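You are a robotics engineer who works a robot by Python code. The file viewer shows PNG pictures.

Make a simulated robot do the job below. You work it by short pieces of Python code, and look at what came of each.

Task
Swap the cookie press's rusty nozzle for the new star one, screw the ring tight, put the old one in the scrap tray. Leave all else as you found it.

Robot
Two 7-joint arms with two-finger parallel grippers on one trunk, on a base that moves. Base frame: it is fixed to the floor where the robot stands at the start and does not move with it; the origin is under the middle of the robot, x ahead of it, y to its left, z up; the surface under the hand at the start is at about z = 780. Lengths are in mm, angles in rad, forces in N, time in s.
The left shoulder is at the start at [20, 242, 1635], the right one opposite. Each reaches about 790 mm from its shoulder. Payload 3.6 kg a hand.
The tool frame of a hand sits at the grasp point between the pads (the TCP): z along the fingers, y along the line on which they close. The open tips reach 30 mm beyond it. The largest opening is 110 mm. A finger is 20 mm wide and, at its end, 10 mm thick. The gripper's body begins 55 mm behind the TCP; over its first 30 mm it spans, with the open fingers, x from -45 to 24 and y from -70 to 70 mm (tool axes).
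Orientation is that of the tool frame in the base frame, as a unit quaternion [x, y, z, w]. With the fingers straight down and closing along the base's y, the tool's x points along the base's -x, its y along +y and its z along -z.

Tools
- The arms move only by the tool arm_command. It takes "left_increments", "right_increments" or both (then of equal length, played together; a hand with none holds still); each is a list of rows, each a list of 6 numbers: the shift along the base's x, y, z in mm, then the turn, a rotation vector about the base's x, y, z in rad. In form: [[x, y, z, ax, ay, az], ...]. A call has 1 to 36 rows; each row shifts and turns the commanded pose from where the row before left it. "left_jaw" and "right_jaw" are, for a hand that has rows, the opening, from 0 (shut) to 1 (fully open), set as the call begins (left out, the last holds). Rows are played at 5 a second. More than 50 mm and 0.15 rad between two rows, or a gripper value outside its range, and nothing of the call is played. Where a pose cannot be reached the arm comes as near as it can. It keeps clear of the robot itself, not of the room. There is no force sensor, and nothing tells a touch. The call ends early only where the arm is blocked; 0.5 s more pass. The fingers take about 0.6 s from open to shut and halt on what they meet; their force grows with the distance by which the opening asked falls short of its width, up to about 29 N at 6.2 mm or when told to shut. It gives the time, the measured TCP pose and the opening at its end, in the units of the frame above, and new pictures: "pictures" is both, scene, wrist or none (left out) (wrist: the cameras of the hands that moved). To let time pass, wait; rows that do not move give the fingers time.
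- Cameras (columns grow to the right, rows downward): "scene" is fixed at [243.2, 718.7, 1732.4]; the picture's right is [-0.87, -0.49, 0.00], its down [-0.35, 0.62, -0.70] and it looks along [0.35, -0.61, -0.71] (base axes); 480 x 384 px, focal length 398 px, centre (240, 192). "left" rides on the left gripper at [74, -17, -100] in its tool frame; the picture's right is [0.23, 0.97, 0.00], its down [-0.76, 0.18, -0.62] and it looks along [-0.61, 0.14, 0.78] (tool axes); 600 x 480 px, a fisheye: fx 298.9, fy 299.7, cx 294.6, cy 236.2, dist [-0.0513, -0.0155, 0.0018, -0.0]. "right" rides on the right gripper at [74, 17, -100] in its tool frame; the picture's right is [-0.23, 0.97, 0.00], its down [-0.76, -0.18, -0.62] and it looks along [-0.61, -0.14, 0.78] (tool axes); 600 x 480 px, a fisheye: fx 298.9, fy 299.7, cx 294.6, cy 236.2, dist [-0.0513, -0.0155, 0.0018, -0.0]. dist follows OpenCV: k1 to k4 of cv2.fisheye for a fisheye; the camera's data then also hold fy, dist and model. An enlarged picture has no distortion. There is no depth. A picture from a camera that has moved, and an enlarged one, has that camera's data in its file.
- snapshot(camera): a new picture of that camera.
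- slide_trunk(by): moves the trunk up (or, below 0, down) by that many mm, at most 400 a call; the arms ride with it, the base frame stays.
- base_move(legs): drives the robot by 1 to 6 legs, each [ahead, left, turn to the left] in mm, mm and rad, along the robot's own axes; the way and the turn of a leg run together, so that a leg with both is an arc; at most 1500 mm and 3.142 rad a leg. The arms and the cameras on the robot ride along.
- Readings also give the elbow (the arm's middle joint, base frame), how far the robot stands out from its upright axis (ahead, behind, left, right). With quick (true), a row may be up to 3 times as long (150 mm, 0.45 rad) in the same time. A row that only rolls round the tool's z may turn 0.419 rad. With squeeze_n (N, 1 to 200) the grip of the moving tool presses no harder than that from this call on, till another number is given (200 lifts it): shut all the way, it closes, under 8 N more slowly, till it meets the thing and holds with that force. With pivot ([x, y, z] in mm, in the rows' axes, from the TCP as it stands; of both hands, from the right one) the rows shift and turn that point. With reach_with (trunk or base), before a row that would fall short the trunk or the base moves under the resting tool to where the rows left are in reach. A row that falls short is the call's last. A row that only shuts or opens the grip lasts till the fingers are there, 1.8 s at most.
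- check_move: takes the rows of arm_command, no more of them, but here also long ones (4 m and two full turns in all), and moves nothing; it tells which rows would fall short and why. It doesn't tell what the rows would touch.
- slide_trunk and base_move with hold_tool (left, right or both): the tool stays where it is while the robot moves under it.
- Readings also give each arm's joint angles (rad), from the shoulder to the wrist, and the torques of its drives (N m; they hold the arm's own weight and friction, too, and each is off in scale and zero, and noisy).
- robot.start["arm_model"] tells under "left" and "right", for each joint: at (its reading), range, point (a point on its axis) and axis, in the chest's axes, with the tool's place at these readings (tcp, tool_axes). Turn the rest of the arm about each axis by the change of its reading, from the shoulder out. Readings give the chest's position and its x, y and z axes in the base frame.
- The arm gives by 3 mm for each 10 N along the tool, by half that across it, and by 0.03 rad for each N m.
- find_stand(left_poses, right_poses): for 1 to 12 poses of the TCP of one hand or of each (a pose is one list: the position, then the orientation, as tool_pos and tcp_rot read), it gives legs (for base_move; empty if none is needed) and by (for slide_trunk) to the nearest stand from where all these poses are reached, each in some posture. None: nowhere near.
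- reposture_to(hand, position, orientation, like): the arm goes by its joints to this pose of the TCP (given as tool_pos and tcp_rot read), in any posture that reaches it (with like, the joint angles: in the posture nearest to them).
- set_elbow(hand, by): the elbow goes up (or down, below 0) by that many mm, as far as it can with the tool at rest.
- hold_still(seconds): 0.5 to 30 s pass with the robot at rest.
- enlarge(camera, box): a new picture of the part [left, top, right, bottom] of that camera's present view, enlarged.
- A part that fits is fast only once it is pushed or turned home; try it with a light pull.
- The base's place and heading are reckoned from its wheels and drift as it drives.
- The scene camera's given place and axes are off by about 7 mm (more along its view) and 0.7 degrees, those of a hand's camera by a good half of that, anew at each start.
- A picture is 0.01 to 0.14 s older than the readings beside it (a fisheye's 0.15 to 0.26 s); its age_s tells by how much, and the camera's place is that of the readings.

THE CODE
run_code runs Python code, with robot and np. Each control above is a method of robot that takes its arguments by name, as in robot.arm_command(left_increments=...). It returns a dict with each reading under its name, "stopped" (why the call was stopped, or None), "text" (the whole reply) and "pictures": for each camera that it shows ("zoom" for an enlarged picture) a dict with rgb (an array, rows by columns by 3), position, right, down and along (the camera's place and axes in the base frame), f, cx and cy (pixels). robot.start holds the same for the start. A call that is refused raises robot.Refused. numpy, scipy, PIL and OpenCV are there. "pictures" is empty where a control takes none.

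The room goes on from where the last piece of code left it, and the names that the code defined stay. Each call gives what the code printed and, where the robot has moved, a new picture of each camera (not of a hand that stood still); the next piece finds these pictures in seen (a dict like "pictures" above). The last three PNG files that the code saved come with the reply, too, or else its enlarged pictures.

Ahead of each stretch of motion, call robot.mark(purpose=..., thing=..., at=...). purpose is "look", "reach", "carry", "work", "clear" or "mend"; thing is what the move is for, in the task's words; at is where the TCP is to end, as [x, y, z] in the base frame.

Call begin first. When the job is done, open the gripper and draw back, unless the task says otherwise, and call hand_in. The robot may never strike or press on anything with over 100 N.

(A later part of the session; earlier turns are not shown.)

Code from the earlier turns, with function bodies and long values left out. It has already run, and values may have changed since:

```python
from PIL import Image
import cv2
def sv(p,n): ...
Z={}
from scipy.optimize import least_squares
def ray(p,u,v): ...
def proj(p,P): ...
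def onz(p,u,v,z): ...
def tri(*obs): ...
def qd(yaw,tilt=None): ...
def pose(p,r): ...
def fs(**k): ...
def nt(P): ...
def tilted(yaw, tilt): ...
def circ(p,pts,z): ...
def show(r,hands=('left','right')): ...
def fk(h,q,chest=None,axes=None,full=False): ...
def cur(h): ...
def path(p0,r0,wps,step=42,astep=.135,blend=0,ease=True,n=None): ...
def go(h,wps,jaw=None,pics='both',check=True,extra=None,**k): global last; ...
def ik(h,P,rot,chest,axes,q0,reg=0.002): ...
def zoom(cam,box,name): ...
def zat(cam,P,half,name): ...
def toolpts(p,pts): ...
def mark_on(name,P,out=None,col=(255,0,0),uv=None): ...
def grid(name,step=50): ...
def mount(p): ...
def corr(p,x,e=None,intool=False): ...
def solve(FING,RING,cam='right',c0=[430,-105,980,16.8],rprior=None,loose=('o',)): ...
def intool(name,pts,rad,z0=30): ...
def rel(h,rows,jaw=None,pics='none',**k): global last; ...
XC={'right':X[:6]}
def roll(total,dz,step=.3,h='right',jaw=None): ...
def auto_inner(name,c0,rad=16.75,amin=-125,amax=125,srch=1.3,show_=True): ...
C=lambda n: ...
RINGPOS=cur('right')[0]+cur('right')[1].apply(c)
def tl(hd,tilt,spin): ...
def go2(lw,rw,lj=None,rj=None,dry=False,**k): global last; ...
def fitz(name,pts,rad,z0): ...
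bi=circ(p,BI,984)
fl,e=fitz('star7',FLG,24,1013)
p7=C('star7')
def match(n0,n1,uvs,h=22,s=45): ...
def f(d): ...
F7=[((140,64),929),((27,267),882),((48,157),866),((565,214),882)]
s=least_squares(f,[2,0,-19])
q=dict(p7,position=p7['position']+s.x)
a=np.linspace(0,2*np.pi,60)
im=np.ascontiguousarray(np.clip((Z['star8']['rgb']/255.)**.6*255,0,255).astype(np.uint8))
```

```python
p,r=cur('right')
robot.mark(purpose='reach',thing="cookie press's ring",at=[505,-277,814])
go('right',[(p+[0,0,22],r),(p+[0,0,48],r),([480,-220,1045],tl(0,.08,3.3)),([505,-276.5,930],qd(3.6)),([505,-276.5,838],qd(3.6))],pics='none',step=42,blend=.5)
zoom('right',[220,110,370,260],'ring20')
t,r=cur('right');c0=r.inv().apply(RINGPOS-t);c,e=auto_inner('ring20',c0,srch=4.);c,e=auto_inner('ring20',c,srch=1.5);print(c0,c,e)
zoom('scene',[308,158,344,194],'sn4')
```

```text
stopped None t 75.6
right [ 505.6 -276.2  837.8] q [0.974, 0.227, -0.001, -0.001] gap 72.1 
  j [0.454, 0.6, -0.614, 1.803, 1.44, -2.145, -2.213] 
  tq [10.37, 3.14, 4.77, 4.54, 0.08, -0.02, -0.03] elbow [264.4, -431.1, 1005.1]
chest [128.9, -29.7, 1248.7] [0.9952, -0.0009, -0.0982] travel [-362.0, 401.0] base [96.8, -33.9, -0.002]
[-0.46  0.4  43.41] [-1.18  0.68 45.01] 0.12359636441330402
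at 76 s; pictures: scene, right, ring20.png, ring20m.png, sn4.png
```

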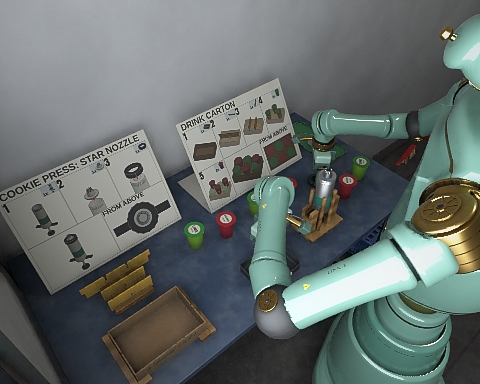

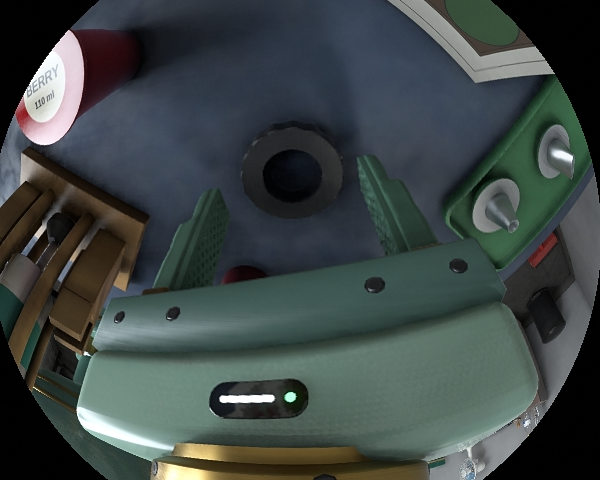

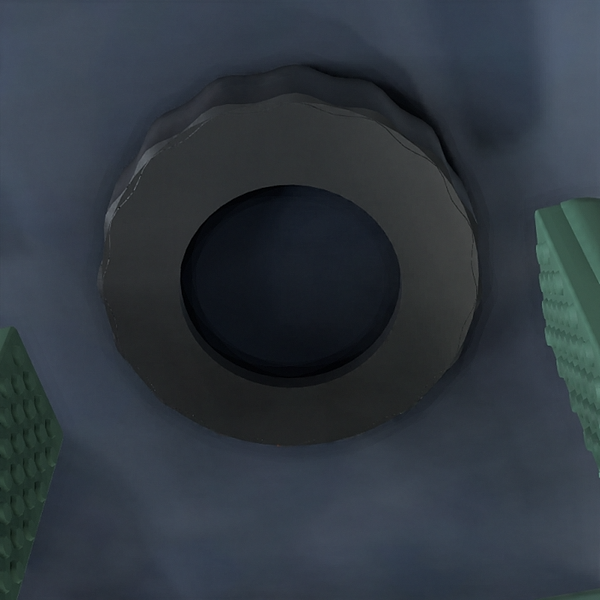

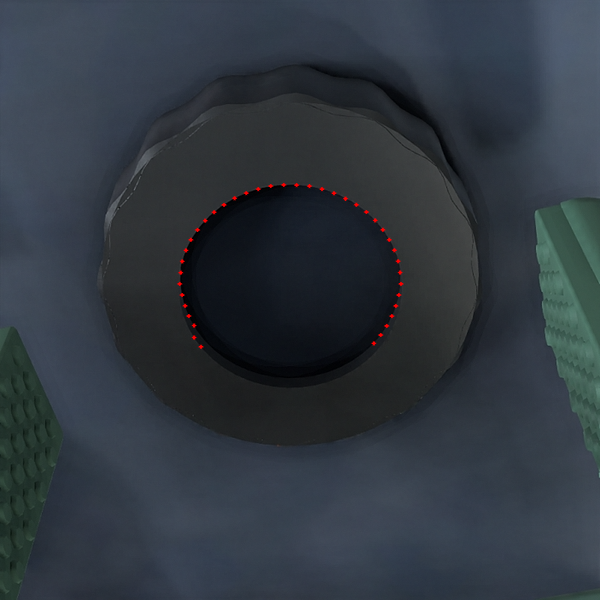

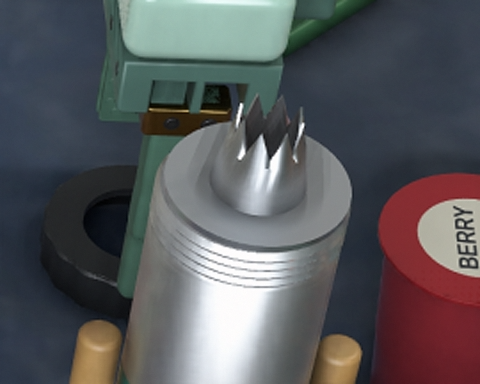

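```python
d=cur('right')[1].apply([-0.7,0.6,25.0]);print(d)
rel('right',[[d[0]*.6,d[1]*.6,d[2]*.4,0,0,0],[d[0]*.4,d[1]*.4,d[2]*.4,0,0,0],[0,0,d[2]*.2,0,0,0]])
zoom('right',[220,130,370,280],'ring21');c,e=auto_inner('ring21',[0,0,19],srch=2.5,amin=-80,amax=80,show_=False);print(c,e)
if abs(c[0])<1.3 and abs(c[1])<3:
    rel('right',[[0]*6],jaw=0)
    zoom('right',[220,130,370,280],'ring22');print(auto_inner('ring22',[c[0],0,c[2]],srch=1.5,amin=-80,amax=80))
```

```text
[ -0.42  -0.81 -25.  ]
stopped None t 76.7
right [ 504.2 -276.2  812.4] q [0.974, 0.227, -0.001, -0.001] gap 72.1 
  j [0.426, 0.578, -0.62, 1.738, 1.347, -2.049, -2.302] 
  tq [9.67, 3.02, 4.45, 4.49, -0.04, 0.1, -0.11] elbow [255.9, -427.9, 998.1]
chest [128.9, -29.7, 1248.7] [0.9952, -0.0009, -0.0982] travel [-362.0, 401.0] base [96.9, -33.9, -0.002]
[ 0.65  0.56 18.32] 0.013661366489527538
stopped None t 77.7
right [ 504.7 -276.3  812.7] q [0.974, 0.227, -0.002, -0.001] gap 56.5 
  j [0.429, 0.578, -0.62, 1.737, 1.351, -2.051, -2.302] 
  tq [9.91, 3.38, 4.44, 4.52, 0.04, 0.06, -0.06] elbow [256.4, -426.8, 997.1]
chest [128.9, -29.7, 1248.7] [0.9952, -0.0009, -0.0982] travel [-362.0, 401.0] base [96.9, -33.9, -0.002]
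(array([ 0.28, -0.13, 17.65]), np.float64(0.030578814697552303))
at 78 s; pictures: scene, right, ring21.png, ring22.png, ring22m.png
```

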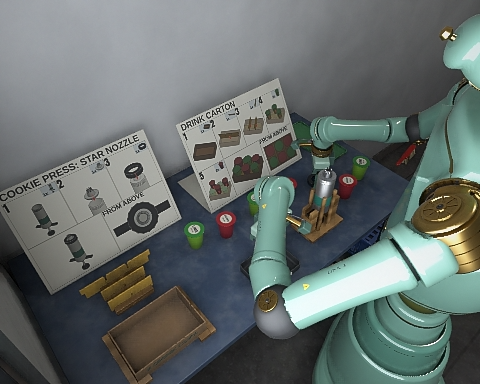

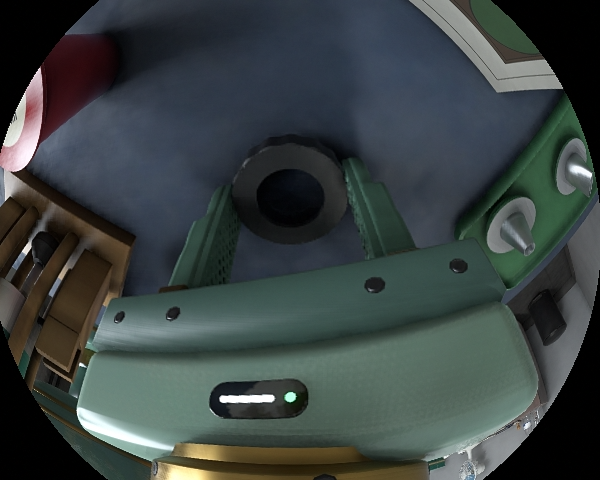

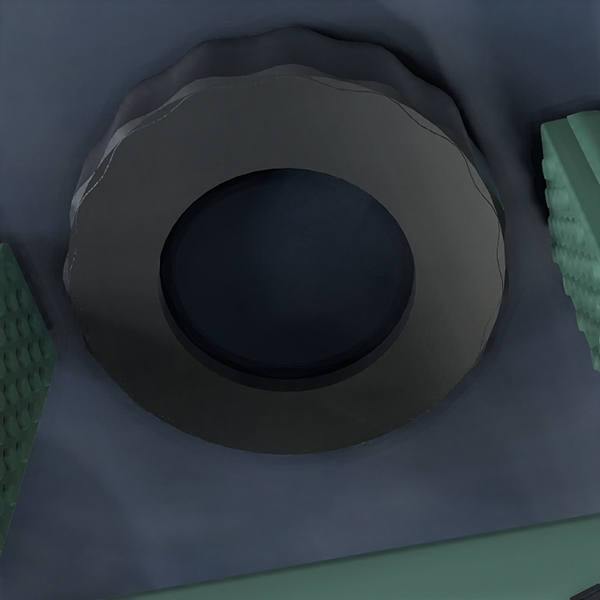

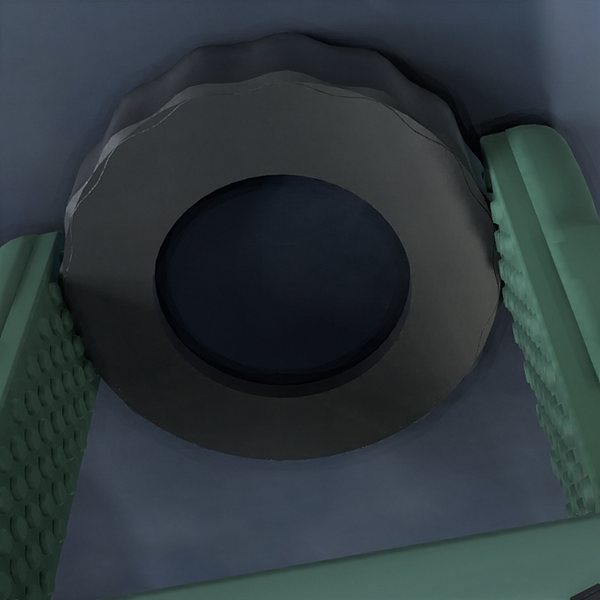

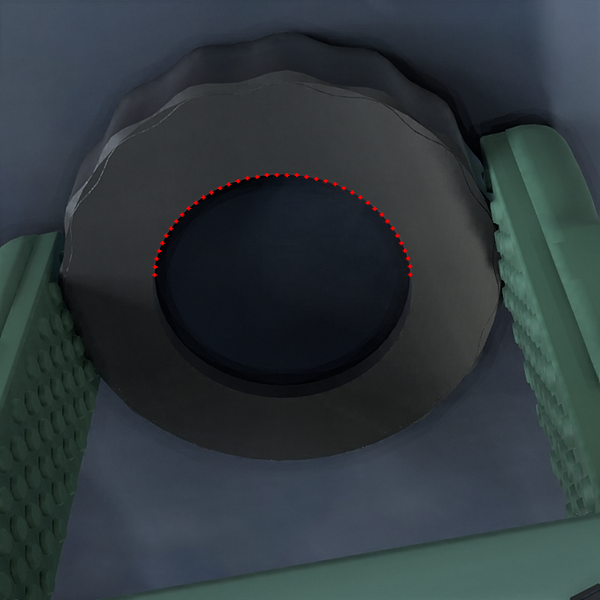

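```python
p,r=cur('right')
robot.mark(purpose='carry',thing="cookie press's ring",at=[431,-103,1016])
go('right',[(p+[0,0,30],r),([503,-272,930],qd(3.75)),([478,-215,1055],qd(4.5)),([431,-103.3,1060],qd(5.2)),([431,-103.3,1034],qd(5.2))],pics='none',step=40,blend=.4)
zoom('right',[220,100,370,250],'ring23')
zoom('scene',[305,155,350,200],'sn5')
```

```text
stopped None t 81.4
right [ 431.6 -102.2 1032.1] q [0.516, 0.856, 0.003, -0.001] gap 56.5 
  j [1.227, 0.431, -1.213, 2.178, 2.283, -2.473, -2.608] 
  tq [11.76, -0.08, 6.56, 1.3, -0.04, 0.0, 0.03] elbow [419.7, -377.6, 1131.6]
chest [128.9, -29.6, 1249.1] [0.9952, -0.001, -0.0979] travel [-362.0, 401.0] base [96.9, -34.0, -0.002]
at 81 s; pictures: scene, right, ring23.png, sn5.png
```

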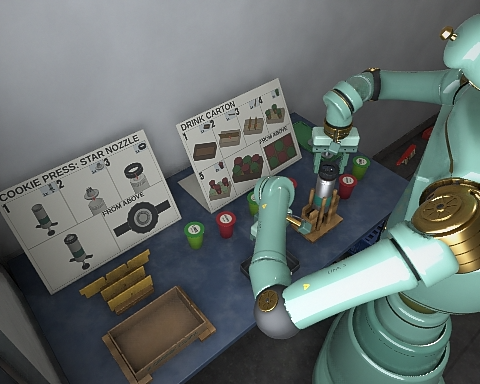

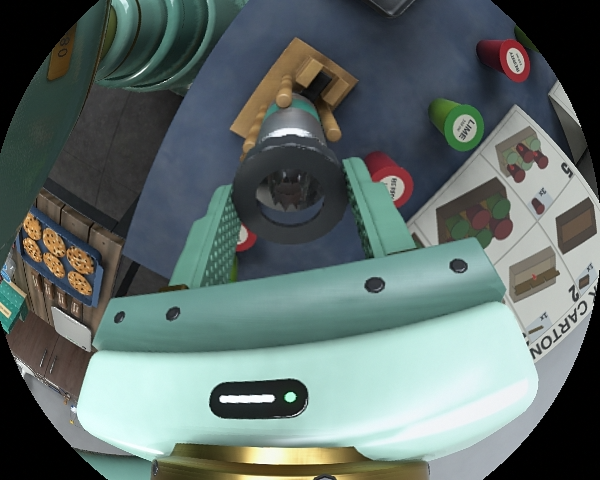

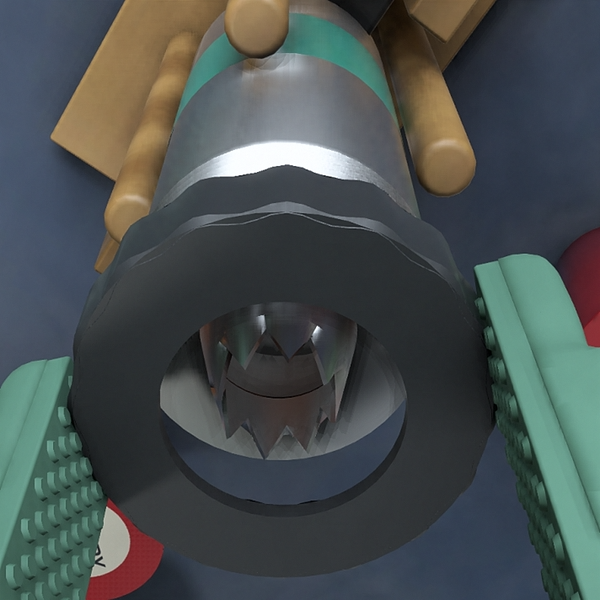

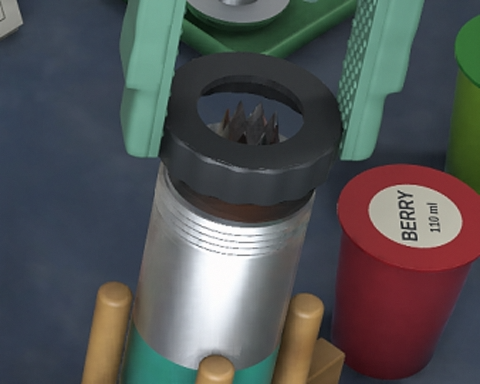

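```python
p=corr(Z['ring23'],XC['right'],intool=True)
FE=[(163,410),(200,440),(250,458),(300,459),(350,443),(400,405)]
TP=[(216,404),(228,438),(266,458),(312,452),(337,420),(326,380),(288,358),(243,368)]
for z in (45,46.6,48):
    P=np.array([onz(p,u,v,z)[:2] for u,v in FE]);s=least_squares(lambda x:np.hypot(*(P-x).T)-24,[0,0]);print(z,s.x,np.abs(s.fun).max(),circ(p,TP,z-24.3))
print(auto_inner('ring23',[.3,-.1,17.9],srch=1.,amin=-80,amax=80,show_=False))
print(cur('right')[1].apply([0,0,1])*1000)
```

```text
45 [-0.67 -0.98] 0.26247777311347065 (array([-0.44, -1.  ,  8.22]), np.float64(0.2689280271797836))
46.6 [-1.76 -1.24] 0.18825208975047758 (array([-1.37, -1.23,  8.33]), np.float64(0.27232738686444335))
48 [-2.71 -1.47] 0.16573298613016973 (array([-2.19, -1.44,  8.42]), np.float64(0.27530181693169986))
(array([ 0.37, -0.12, 17.43]), np.float64(0.03921744038873598))
[   1.39    6.17 -999.98]
at 81 s; pictures: none, as the robot has not moved
```

```python
rel('right',[[-.3,-1.4,-5,-.003,0,0],[0,-.4,-6,-.002,0,0]])
zoom('right',[220,100,370,250],'ring24')
zoom('scene',[305,155,350,200],'sn6')
```

```text
stopped None t 82.2
right [ 430.5 -105.  1022.9] q [0.516, 0.857, 0.001, 0.002] gap 56.5 
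  j [1.196, 0.442, -1.218, 2.185, 2.25, -2.478, -2.616] 
  tq [11.57, 0.06, 6.53, 1.82, -0.02, 0.03, -0.1] elbow [413.1, -378.5, 1124.2]
chest [128.9, -29.6, 1249.1] [0.9952, -0.0009, -0.0979] travel [-362.0, 401.0] base [96.9, -33.9, -0.002]
at 82 s; pictures: scene, right, ring24.png, sn6.png
```

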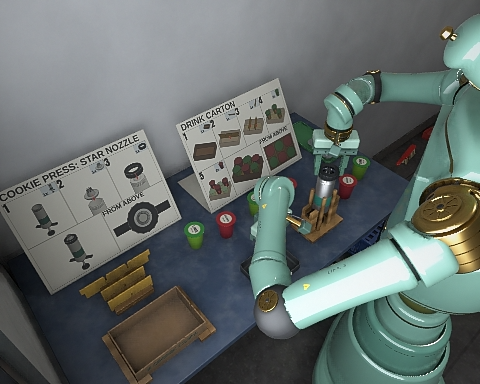

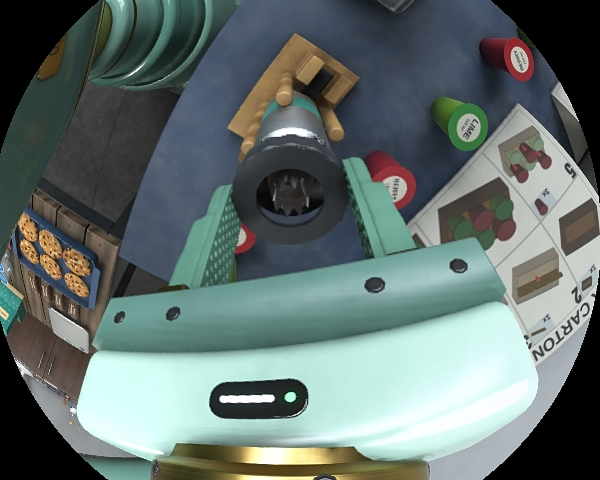

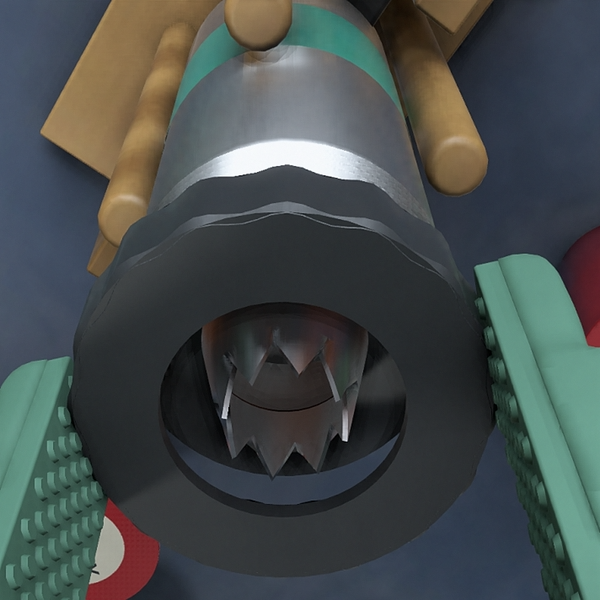

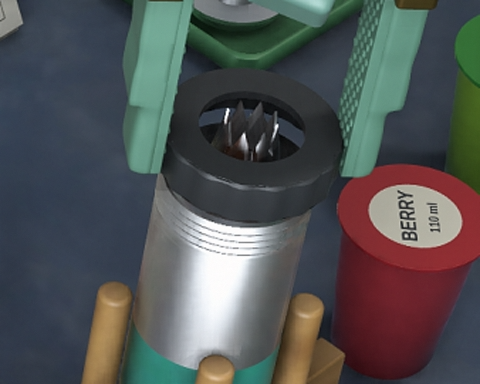

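```python
p=corr(Z['ring24'],XC['right'],intool=True)
FE=[(168,435),(205,460),(250,474),(300,474),(350,461),(397,433)]
TP=[(223,418),(233,458),(273,479),(319,472),(345,440),(337,399),(299,375),(251,385)]
for z in (35,36,37,38):
    P=np.array([onz(p,u,v,z)[:2] for u,v in FE]);s=least_squares(lambda x:np.hypot(*(P-x).T)-24,[0,0]);print(z,s.x,np.abs(s.fun).max(),circ(p,TP,z-24.3))
```

```text
35 [2.71 0.12] 0.15002606184422618 (array([2.48, 0.71, 7.97]), np.float64(0.22145615976632094))
36 [ 2.01 -0.05] 0.18452643136479452 (array([1.87, 0.56, 8.03]), np.float64(0.22335579464604294))
37 [ 1.32 -0.22] 0.22547368854869987 (array([1.26, 0.42, 8.1 ]), np.float64(0.22525542632877826))
38 [ 0.62 -0.38] 0.26714180005898314 (array([0.65, 0.27, 8.17]), np.float64(0.22715505950507175))
at 82 s; pictures: none, as the robot has not moved
```

```python
rel('right',[[-.2,.9,-3,0,0,0],[0,0,-3,0,0,0],[0,0,-2.5,0,0,0]])
zoom('right',[220,130,370,280],'ring25')
zoom('scene',[300,160,355,225],'sn7')
```

```text
stopped None t 83.0
right [ 430.5 -105.2 1014.5] q [0.516, 0.857, 0.001, 0.002] gap 56.5 
  j [1.175, 0.436, -1.22, 2.178, 2.225, -2.48, -2.625] 
  tq [11.2, -0.37, 4.88, 1.28, 0.27, -0.09, -0.03] elbow [411.7, -376.6, 1117.9]
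chest [128.5, -28.5, 1248.0] [0.9952, -0.0008, -0.0976] travel [-362.0, 401.0] base [96.9, -33.9, -0.001]
at 83 s; pictures: scene, right, ring25.png, sn7.png
```

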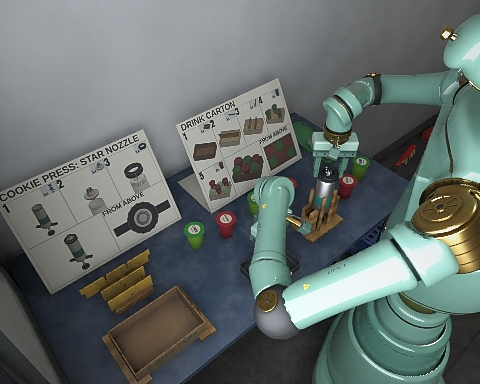

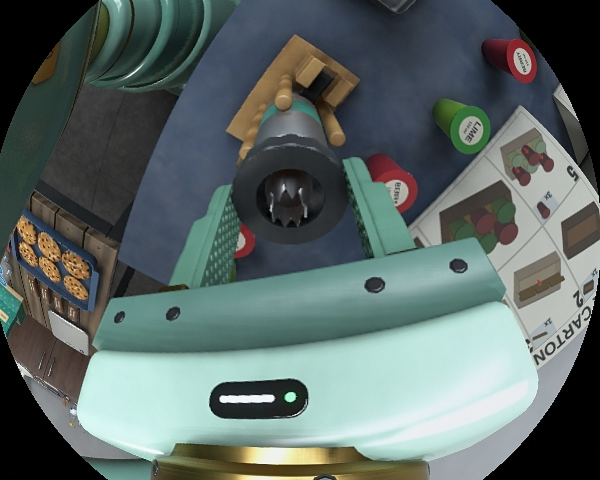

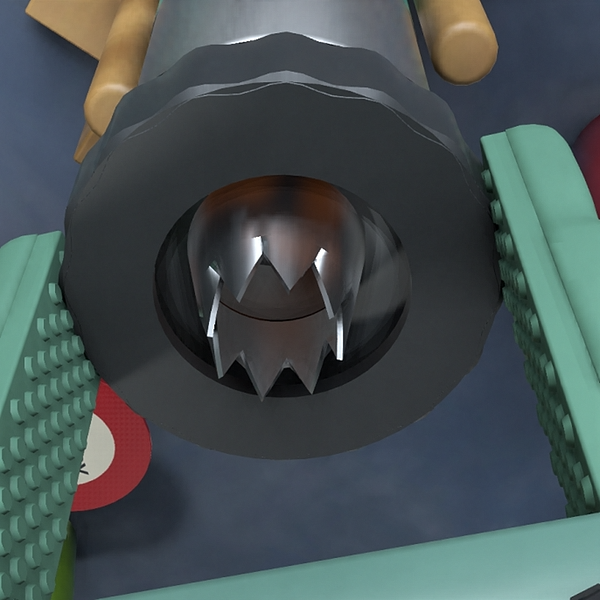

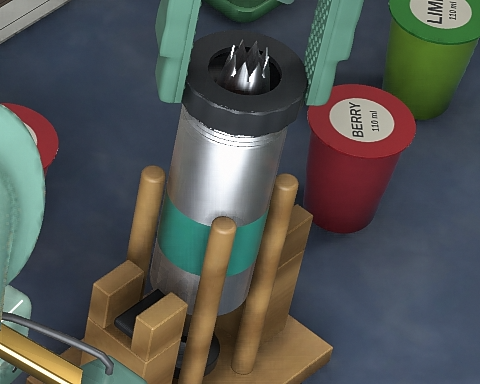

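```python
def above(n,pts,c0):
    c,_=auto_inner(n,c0,show_=False,srch=1.2,amin=-90,amax=90);p=corr(Z[n],XC['right'],intool=True)
    def f(x):
        P=np.array([onz(p,u,v,x[1]) for u,v in pts]); return np.r_[np.hypot(P[:,0]-c[0],P[:,1]-x[0])-x[2]]
    s=least_squares(f,[0,0,8]); print(n,c,'tips above ring %.2f'%(c[2]-s.x[1]),'dy %.2f r %.2f'%(s.x[0]-c[1],s.x[2]))
above('ring25',[(209,337),(220,378),(262,402),(311,394),(341,360),(332,317),(290,291),(239,302)],[.3,-.1,17.6])
robot.mark(purpose='work',thing="cookie press's ring",at=[431,-104,1008])
roll(-5.7,-3.0); on=5.7
zoom('right',[220,130,370,280],'ring26')
zoom('scene',[300,160,355,225],'sn8')
```

```text
ring25 [ 0.16 -0.16 17.8 ] tips above ring 12.45 dy -0.76 r 8.15
stopped None t 87.4
right [ 431.  -103.9 1011.9] q [0.252, 0.968, -0.002, 0.004] gap 56.5 
  j [1.904, 0.419, -1.969, 2.176, 1.984, -1.428, 2.63] 
  tq [10.92, -0.51, 4.14, -0.46, 0.23, 0.11, 0.02] elbow [437.2, -374.1, 1307.5]
chest [129.0, -28.8, 1249.1] [0.9953, -0.001, -0.0972] travel [-362.0, 401.0] base [96.9, -34.0, -0.002]
at 87 s; pictures: scene, right, ring26.png, sn8.png
```

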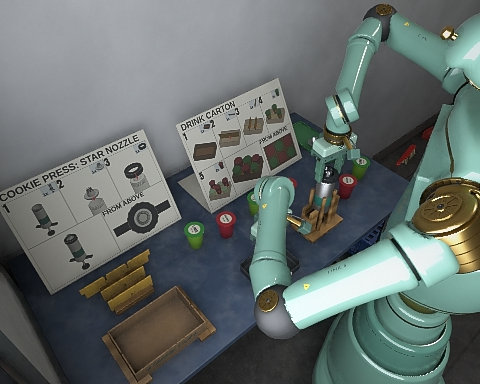

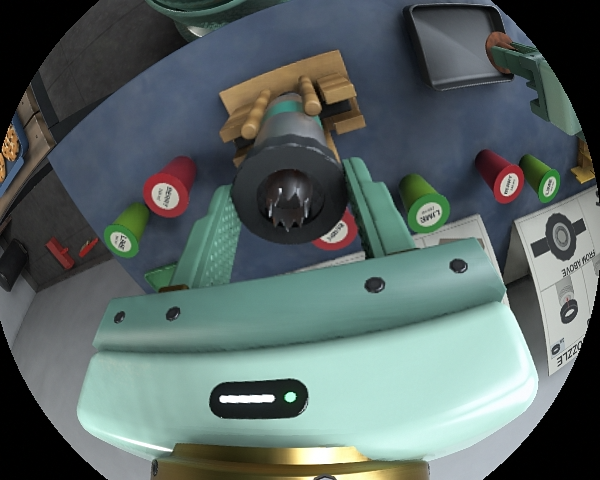

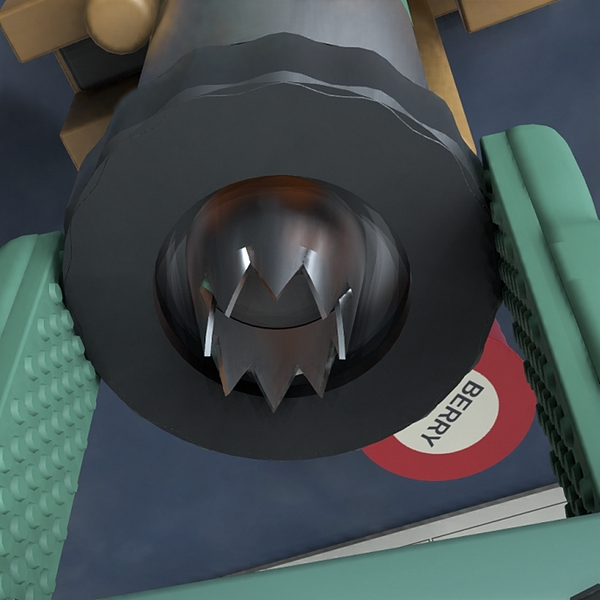

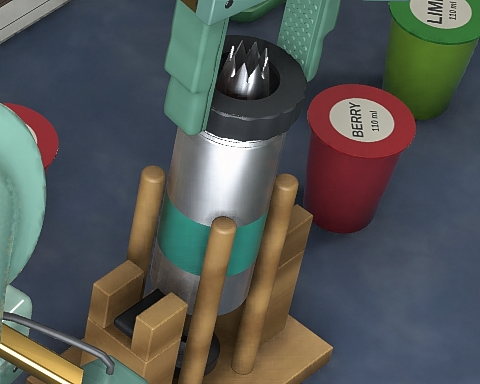

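```python
above('ring26',[(207,356),(225,396),(273,412),(322,399),(343,358),(323,317),(277,299),(228,316)],[.3,-.1,17.6])
rel('right',[[0]*6],jaw=0.68)
roll(5.65,0.8,step=.4)
zoom('right',[220,130,370,280],'ring27')
c,e=auto_inner('ring27',[0.3,0,18],srch=2.5,amin=-90,amax=90);c,e=auto_inner('ring27',c,srch=1.,amin=-90,amax=90);print(c,e)
```

```text
ring26 [-0.7  -0.39 19.64] tips above ring 15.03 dy -0.82 r 8.30
stopped None t 88.3
right [ 430.1 -103.  1010.7] q [0.248, 0.969, -0.001, 0.003] gap 75.1 
  j [1.899, 0.419, -1.97, 2.176, 1.979, -1.428, 2.625] 
  tq [13.03, 0.32, 6.67, -0.48, 0.05, 0.04, -0.06] elbow [438.5, -374.7, 1302.0]
chest [129.4, -29.1, 1249.1] [0.9952, -0.001, -0.0975] travel [-362.0, 401.0] base [96.8, -33.9, -0.002]
stopped None t 92.5
right [ 431.  -104.5 1012.4] q [0.536, 0.844, -0.002, 0.0] gap 75.1 
  j [1.18, 0.443, -1.234, 2.175, 2.208, -2.452, -2.599] 
  tq [11.9, 0.31, 6.22, 1.87, 0.04, 0.08, -0.05] elbow [414.8, -378.5, 1118.0]
chest [127.9, -30.2, 1248.0] [0.9952, -0.0009, -0.0983] travel [-362.0, 401.0] base [96.9, -33.9, -0.002]
[-2.86 -0.88 25.74] 0.16071620576980195
at 93 s; pictures: scene, right, ring27.png, ring27m.png
```

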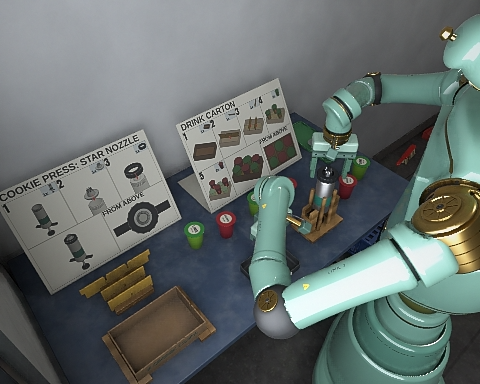

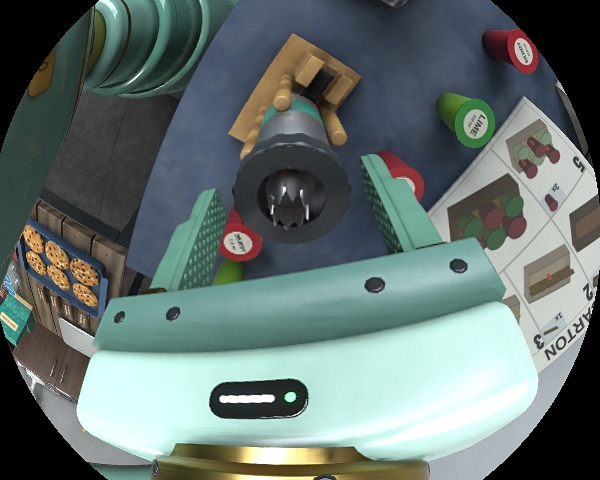

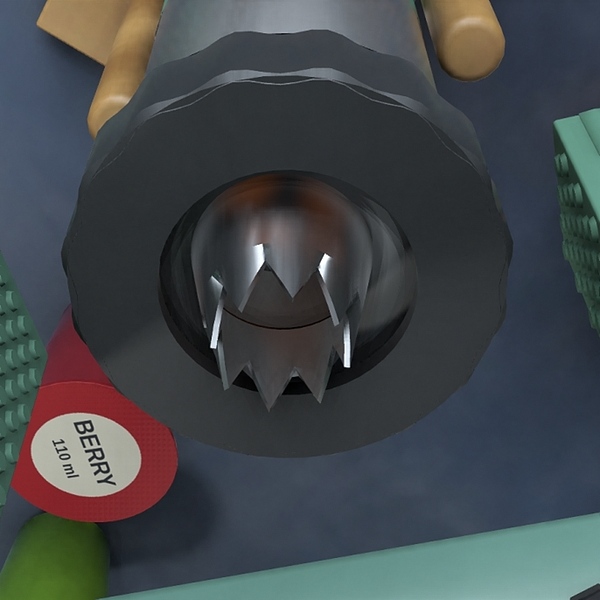

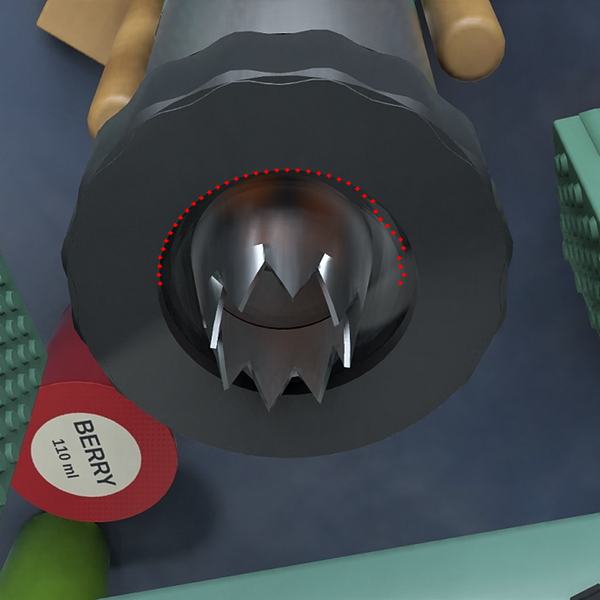

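```python
print(intool('ring27',[(158,280),(170,232),(210,190),(287,170),(350,185),(400,226),(417,280),(400,336),(360,372),(290,395),(200,366),(170,330)],16.75))
rel('right',[[0.2,0.6,0,0,0,0]],jaw=0)
roll(-5.65,-2.8); on+=5.65
rel('right',[[0]*6],jaw=0.68)
zoom('right',[220,130,370,280],'ring28')
zoom('scene',[300,160,355,225],'sn9')
roll(5.65,0.3,step=.4)
zoom('right',[220,130,370,280],'ring29')
```

```text
(array([ 0.69,  0.62, 17.65]), np.float64(0.28581424950096945))
stopped None t 93.5
right [ 430.  -104.6 1011.5] q [0.538, 0.843, -0.001, 0.003] gap 57.0 
  j [1.185, 0.44, -1.239, 2.18, 2.204, -2.452, -2.59] 
  tq [11.2, 0.09, 4.94, 1.95, 0.81, 0.25, -0.13] elbow [410.0, -377.9, 1120.0]
chest [128.3, -29.8, 1248.0] [0.9951, -0.0009, -0.0986] travel [-362.0, 401.0] base [96.9, -33.9, -0.001]
stopped None t 97.9
right [ 432.1 -105.  1010.4] q [0.251, 0.968, -0.002, 0.002] gap 57.0 
  j [1.901, 0.421, -1.97, 2.175, 1.984, -1.431, 2.628] 
  tq [12.29, 0.76, 6.0, 0.35, 0.73, 0.0, 0.04] elbow [438.0, -375.3, 1305.4]
chest [128.3, -29.7, 1248.5] [0.9952, -0.001, -0.0983] travel [-362.0, 401.0] base [96.9, -34.0, -0.002]
stopped None t 98.4
right [ 429.5 -103.9 1010.4] q [0.248, 0.969, -0.002, 0.003] gap 74.9 
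  j [1.901, 0.417, -1.969, 2.175, 1.986, -1.431, 2.625] 
  tq [12.96, 0.67, 6.45, -0.79, 0.05, 0.02, -0.12] elbow [438.0, -375.3, 1305.4]
chest [127.7, -28.7, 1248.8] [0.9952, -0.0011, -0.0979] travel [-362.0, 401.0] base [96.8, -34.0, -0.002]
stopped None t 102.2
right [ 431.2 -103.5 1009.3] q [0.535, 0.845, -0.003, 0.002] gap 74.9 
  j [1.178, 0.443, -1.244, 2.173, 2.189, -2.438, -2.611] 
  tq [12.41, -0.81, 5.89, 1.1, 0.08, -0.04, -0.05] elbow [413.2, -381.1, 1118.8]
chest [127.7, -28.8, 1249.3] [0.9952, -0.0009, -0.0975] travel [-362.0, 401.0] base [96.9, -33.9, -0.002]
at 102 s; pictures: scene, ring28.png, sn9.png, ring29.png
```

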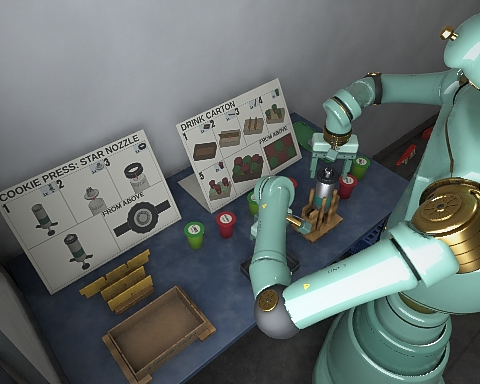

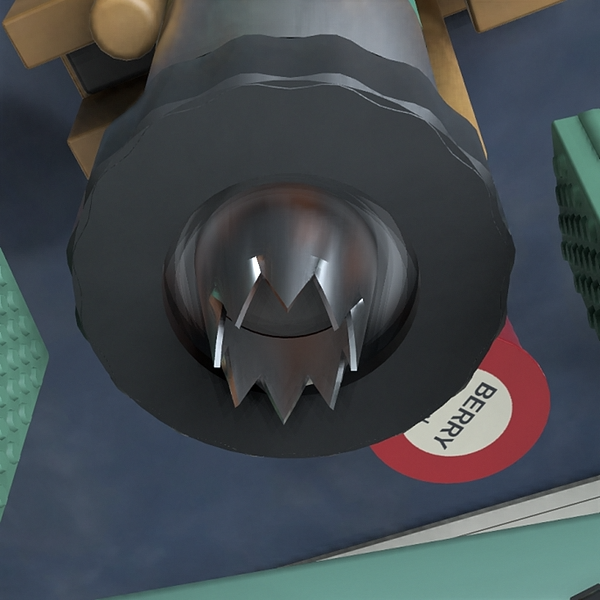

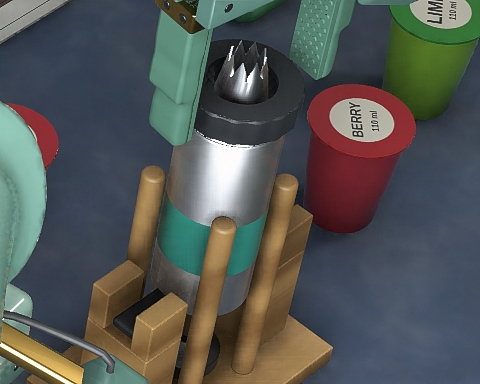

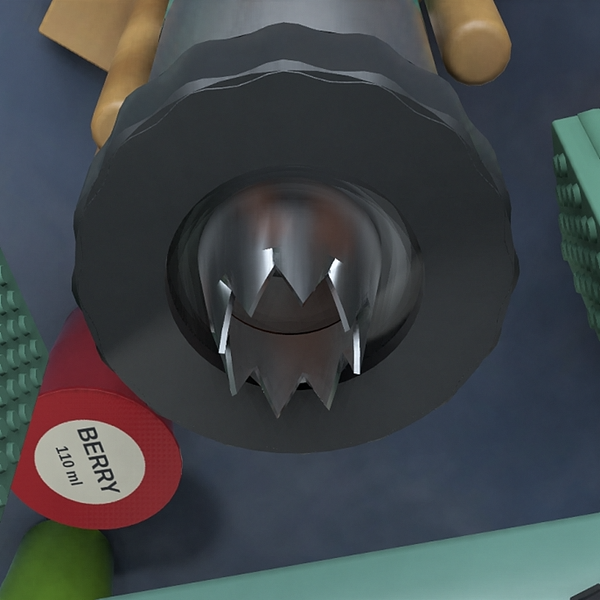

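```python
print(intool('ring29',[(167,275),(179,227),(219,186),(295,166),(358,181),(408,222),(425,277),(408,332),(368,368),(296,390),(209,361),(179,325)],16.75))
rel('right',[[0.7,1.3,0,0,0,0]],jaw=0)
roll(-5.0,-2.4); on+=5.0
zoom('right',[220,130,370,280],'ring30')
zoom('scene',[285,160,365,245],'st2')
```

```text
(array([ 0.51,  1.73, 18.62]), np.float64(0.18995500703385204))
stopped None t 103.0
right [ 431.4 -103.4 1010.8] q [0.539, 0.842, -0.002, 0.0] gap 57.1 
  j [1.18, 0.44, -1.244, 2.164, 2.19, -2.435, -2.609] 
  tq [11.44, -0.13, 6.38, 1.38, -0.06, 0.1, -0.11] elbow [410.0, -377.7, 1117.7]
chest [127.6, -28.7, 1249.3] [0.9952, -0.001, -0.0974] travel [-362.0, 401.0] base [96.9, -34.0, -0.002]
stopped None t 107.0
right [ 432.3 -103.1 1008.8] q [-0.073, 0.997, -0.003, 0.002] gap 57.1 
  j [1.824, 0.44, -1.895, 2.173, 1.986, -1.529, 2.014] 
  tq [12.92, -0.31, 6.84, 0.24, 0.57, 0.62, -0.04] elbow [440.0, -378.9, 1282.7]
chest [128.4, -29.2, 1247.2] [0.9951, -0.0009, -0.0992] travel [-362.0, 401.0] base [96.9, -33.9, -0.002]
at 107 s; pictures: scene, right, ring30.png, st2.png
```

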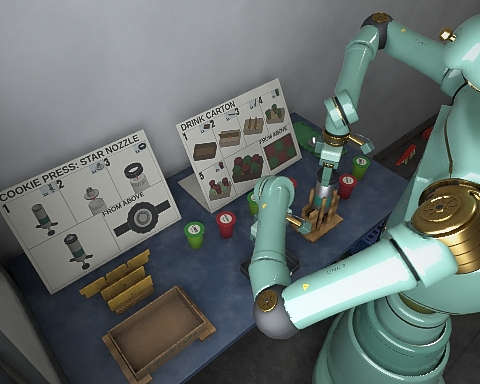

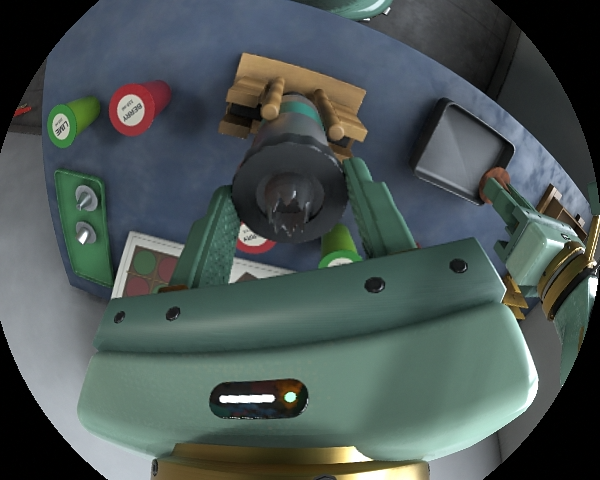

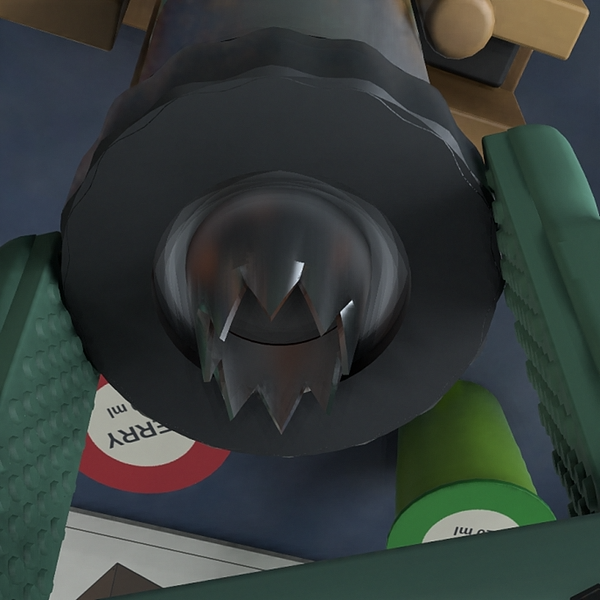

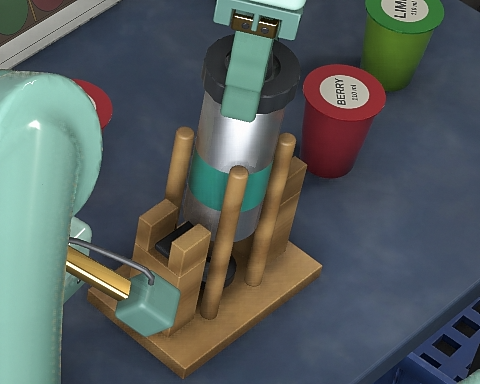

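```python
rel('right',[[0]*6],jaw=0.68)
roll(3.3,0.0,step=.4)
zoom('right',[220,130,370,280],'ring31')
rel('right',[[0]*6],jaw=0)
zoom('right',[220,130,370,280],'ring32')
roll(-2.0,-1.0,step=.25); on+=2.0
zoom('right',[220,130,370,280],'ring33')
```

```text
stopped None t 107.5
right [ 431.  -103.1 1008.4] q [-0.073, 0.997, 0.001, 0.0] gap 74.9 
  j [1.822, 0.445, -1.89, 2.175, 1.988, -1.525, 2.009] 
  tq [11.8, 0.42, 6.76, -0.34, -0.01, 0.2, -0.08] elbow [440.3, -380.4, 1280.7]
chest [128.1, -29.1, 1247.2] [0.9951, -0.0009, -0.0989] travel [-362.0, 401.0] base [96.8, -33.9, -0.002]
stopped None t 110.0
right [ 431.1 -103.3 1008. ] q [0.988, 0.155, -0.002, 0.001] gap 74.9 
  j [1.424, 0.49, -1.489, 2.173, 2.063, -2.046, -1.103] 
  tq [12.94, 0.14, 6.26, 1.25, -0.01, 0.06, -0.03] elbow [428.2, -393.2, 1180.1]
chest [127.9, -29.2, 1247.7] [0.9951, -0.0009, -0.0985] travel [-362.0, 401.0] base [96.9, -33.9, -0.002]
stopped None t 110.9
right [ 430.7 -103.8 1009.3] q [0.988, 0.155, -0.003, -0.001] gap 56.8 
  j [1.424, 0.489, -1.491, 2.168, 2.063, -2.042, -1.105] 
  tq [12.99, 0.25, 6.16, 1.42, -0.04, -0.04, -0.03] elbow [429.5, -392.5, 1176.6]
chest [129.1, -28.1, 1246.8] [0.9951, -0.001, -0.0984] travel [-362.0, 401.0] base [96.8, -33.9, -0.002]
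stopped None t 113.1
right [ 431.1 -104.3 1007.8] q [-0.66, 0.751, 0.0, 0.003] gap 56.8 
  j [1.655, 0.483, -1.733, 2.176, 1.984, -1.724, 0.785] 
  tq [11.75, -0.02, 5.55, 0.92, 0.75, 0.25, -0.01] elbow [436.7, -392.4, 1240.6]
chest [128.2, -29.3, 1249.8] [0.9952, -0.0009, -0.0978] travel [-362.0, 401.0] base [96.9, -33.9, -0.001]
at 113 s; pictures: scene, right, ring31.png, ring32.png, ring33.png
```

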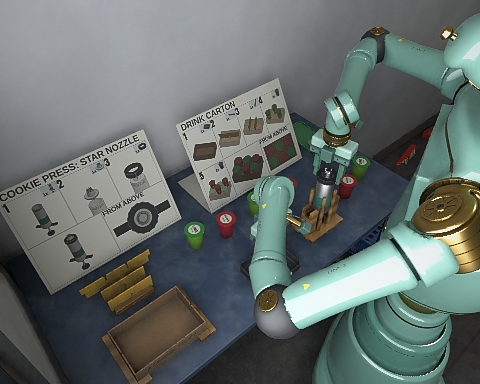

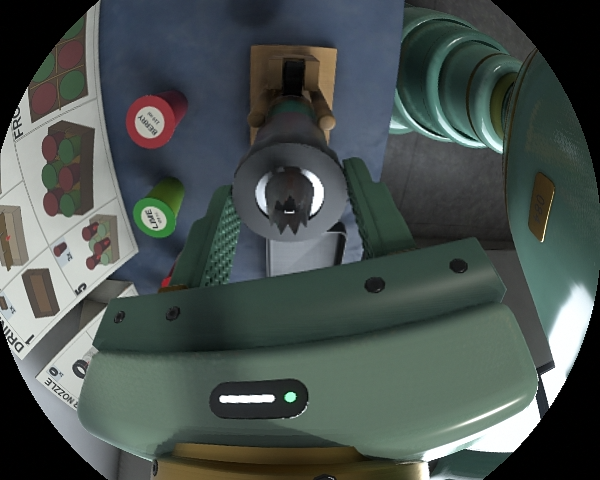

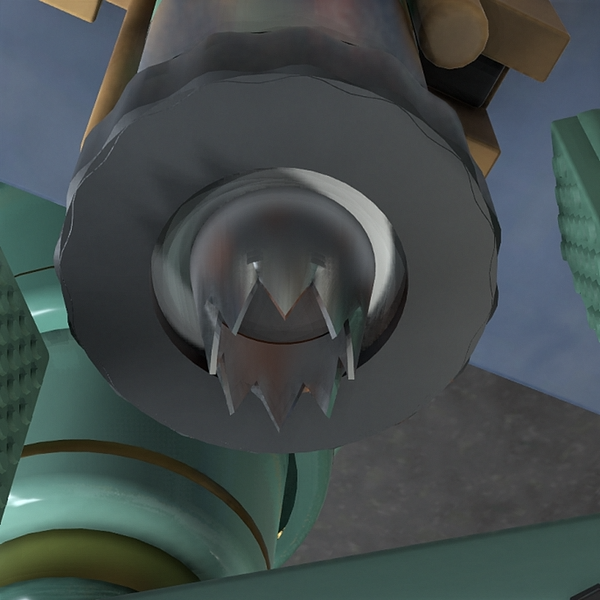

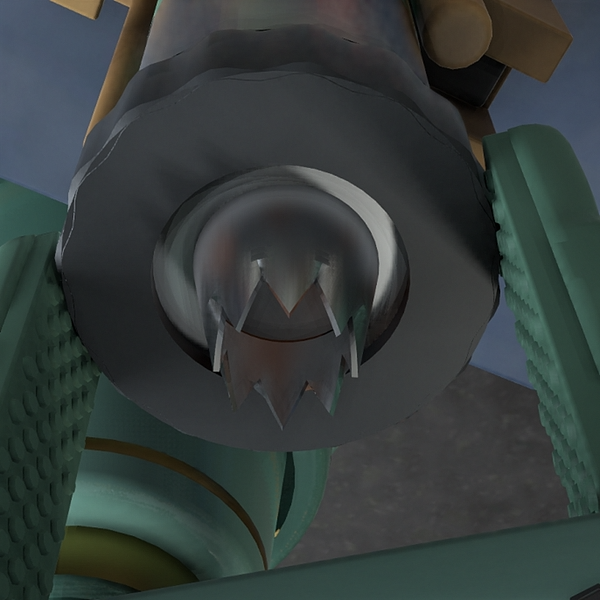

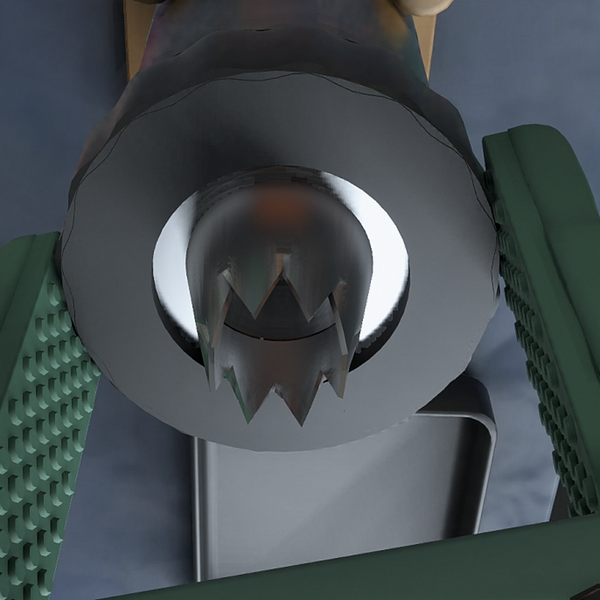

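```python
def yaw(): 
    x=cur('right')[1].apply([-1,0,0]);return np.arctan2(x[1],x[0])
ref=zoom('scene',[285,200,365,245],'st3')
y0=yaw()
for i in range(5):
    last=robot.arm_command(right_increments=[[0,0,0,0,0,-.1],[0,0,0,0,0,-.1]]); on+=.2
    tq=last['right_joint torques'];print(round(on,2),'yaw',round(yaw()-y0,3),tq,last['right_finger_gap'],last['stopped'])
    if abs(tq[6])>.17 or last['stopped']: break
zoom('right',[220,130,370,280],'ring34')
zoom('scene',[285,160,365,245],'st4')
```

```text
18.55 yaw -0.197 [12.13, -0.22, 5.33, 0.87, 0.42, 0.12, 0.01] 56.8 None
18.75 yaw -0.395 [12.45, 0.5, 5.98, 1.36, 0.85, 0.09, 0.02] 56.8 None
18.95 yaw -0.588 [12.73, -0.14, 5.96, 1.58, 1.0, 0.59, 0.2] 56.8 None
at 115 s; pictures: scene, right, st3.png, ring34.png, st4.png
```

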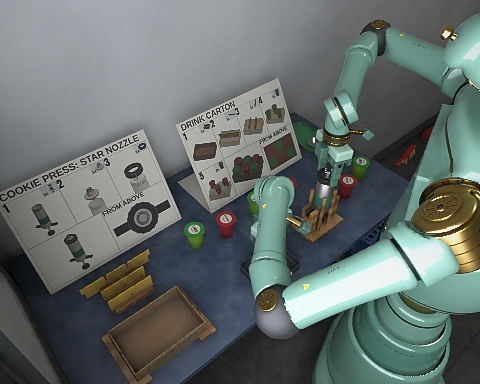

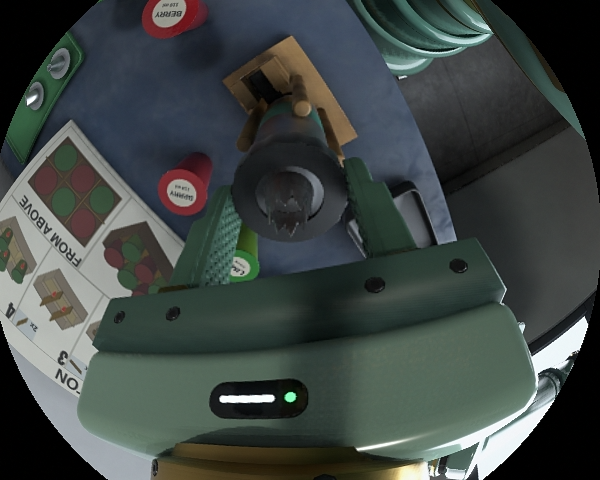

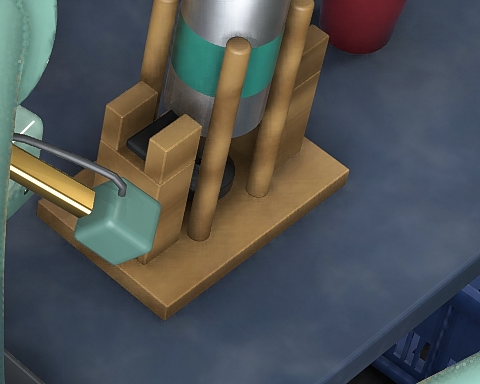

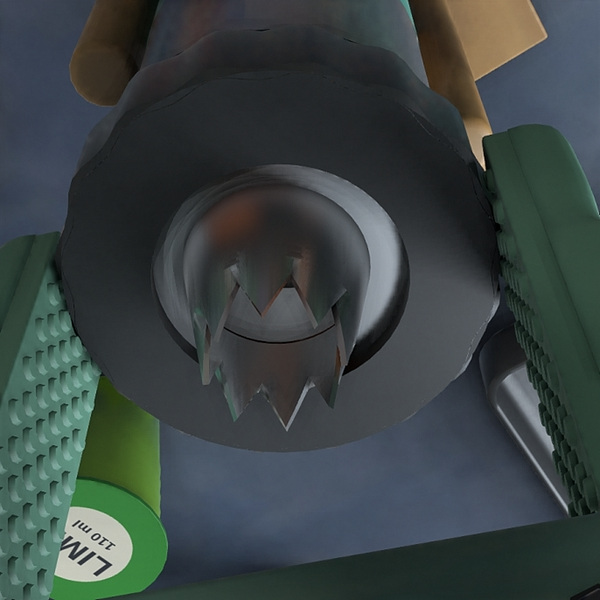

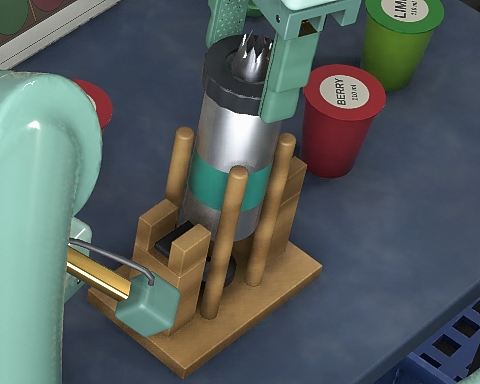

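```python
def standshift():
    a=cv2.cvtColor(Z['st4']['rgb'],cv2.COLOR_RGB2GRAY);b=cv2.cvtColor(robot.enlarge(camera='scene',box=[285,160,365,245])['pictures']['zoom']['rgb'],cv2.COLOR_RGB2GRAY)
    o=[]
    for u,v in ((318,268),(184,362)):
        m=cv2.matchTemplate(b[v-21:v+21,u-21:u+21],a[v-13:v+13,u-13:u+13],cv2.TM_CCOEFF_NORMED);l=cv2.minMaxLoc(m)[3];o+=[l[0]-8,l[1]-8]
    return o
for i in range(4):
    last=robot.arm_command(right_increments=[[0,0,0,0,0,-.08]]); on+=.08
    tq=last['right_joint torques'];ss=standshift();print(round(on,2),'yaw',round(yaw()-y0,3),tq,last['right_finger_gap'],last['stopped'],ss)
    if abs(tq[6])>.8 or last['stopped'] or max(map(abs,ss))>1: break
zoom('right',[220,130,370,280],'ring35')
zoom('scene',[285,160,365,245],'st5')
```

```text
19.03 yaw -0.658 [13.11, 0.05, 6.02, 0.11, 0.44, 0.35, 0.36] 56.8 None [0, 0, 0, 0]
19.11 yaw -0.731 [12.46, 0.19, 6.85, 0.47, 0.58, 0.88, 0.5] 56.8 None [0, 0, 0, 0]
19.19 yaw -0.812 [12.99, -0.27, 6.69, 0.26, 0.69, 0.87, 0.73] 56.8 None [0, 0, 0, 0]
19.27 yaw -0.893 [13.28, -0.23, 7.63, -0.88, 0.19, 0.73, 0.59] 56.9 None [0, 0, 0, 0]
at 118 s; pictures: scene, right, ring35.png, st5.png
```

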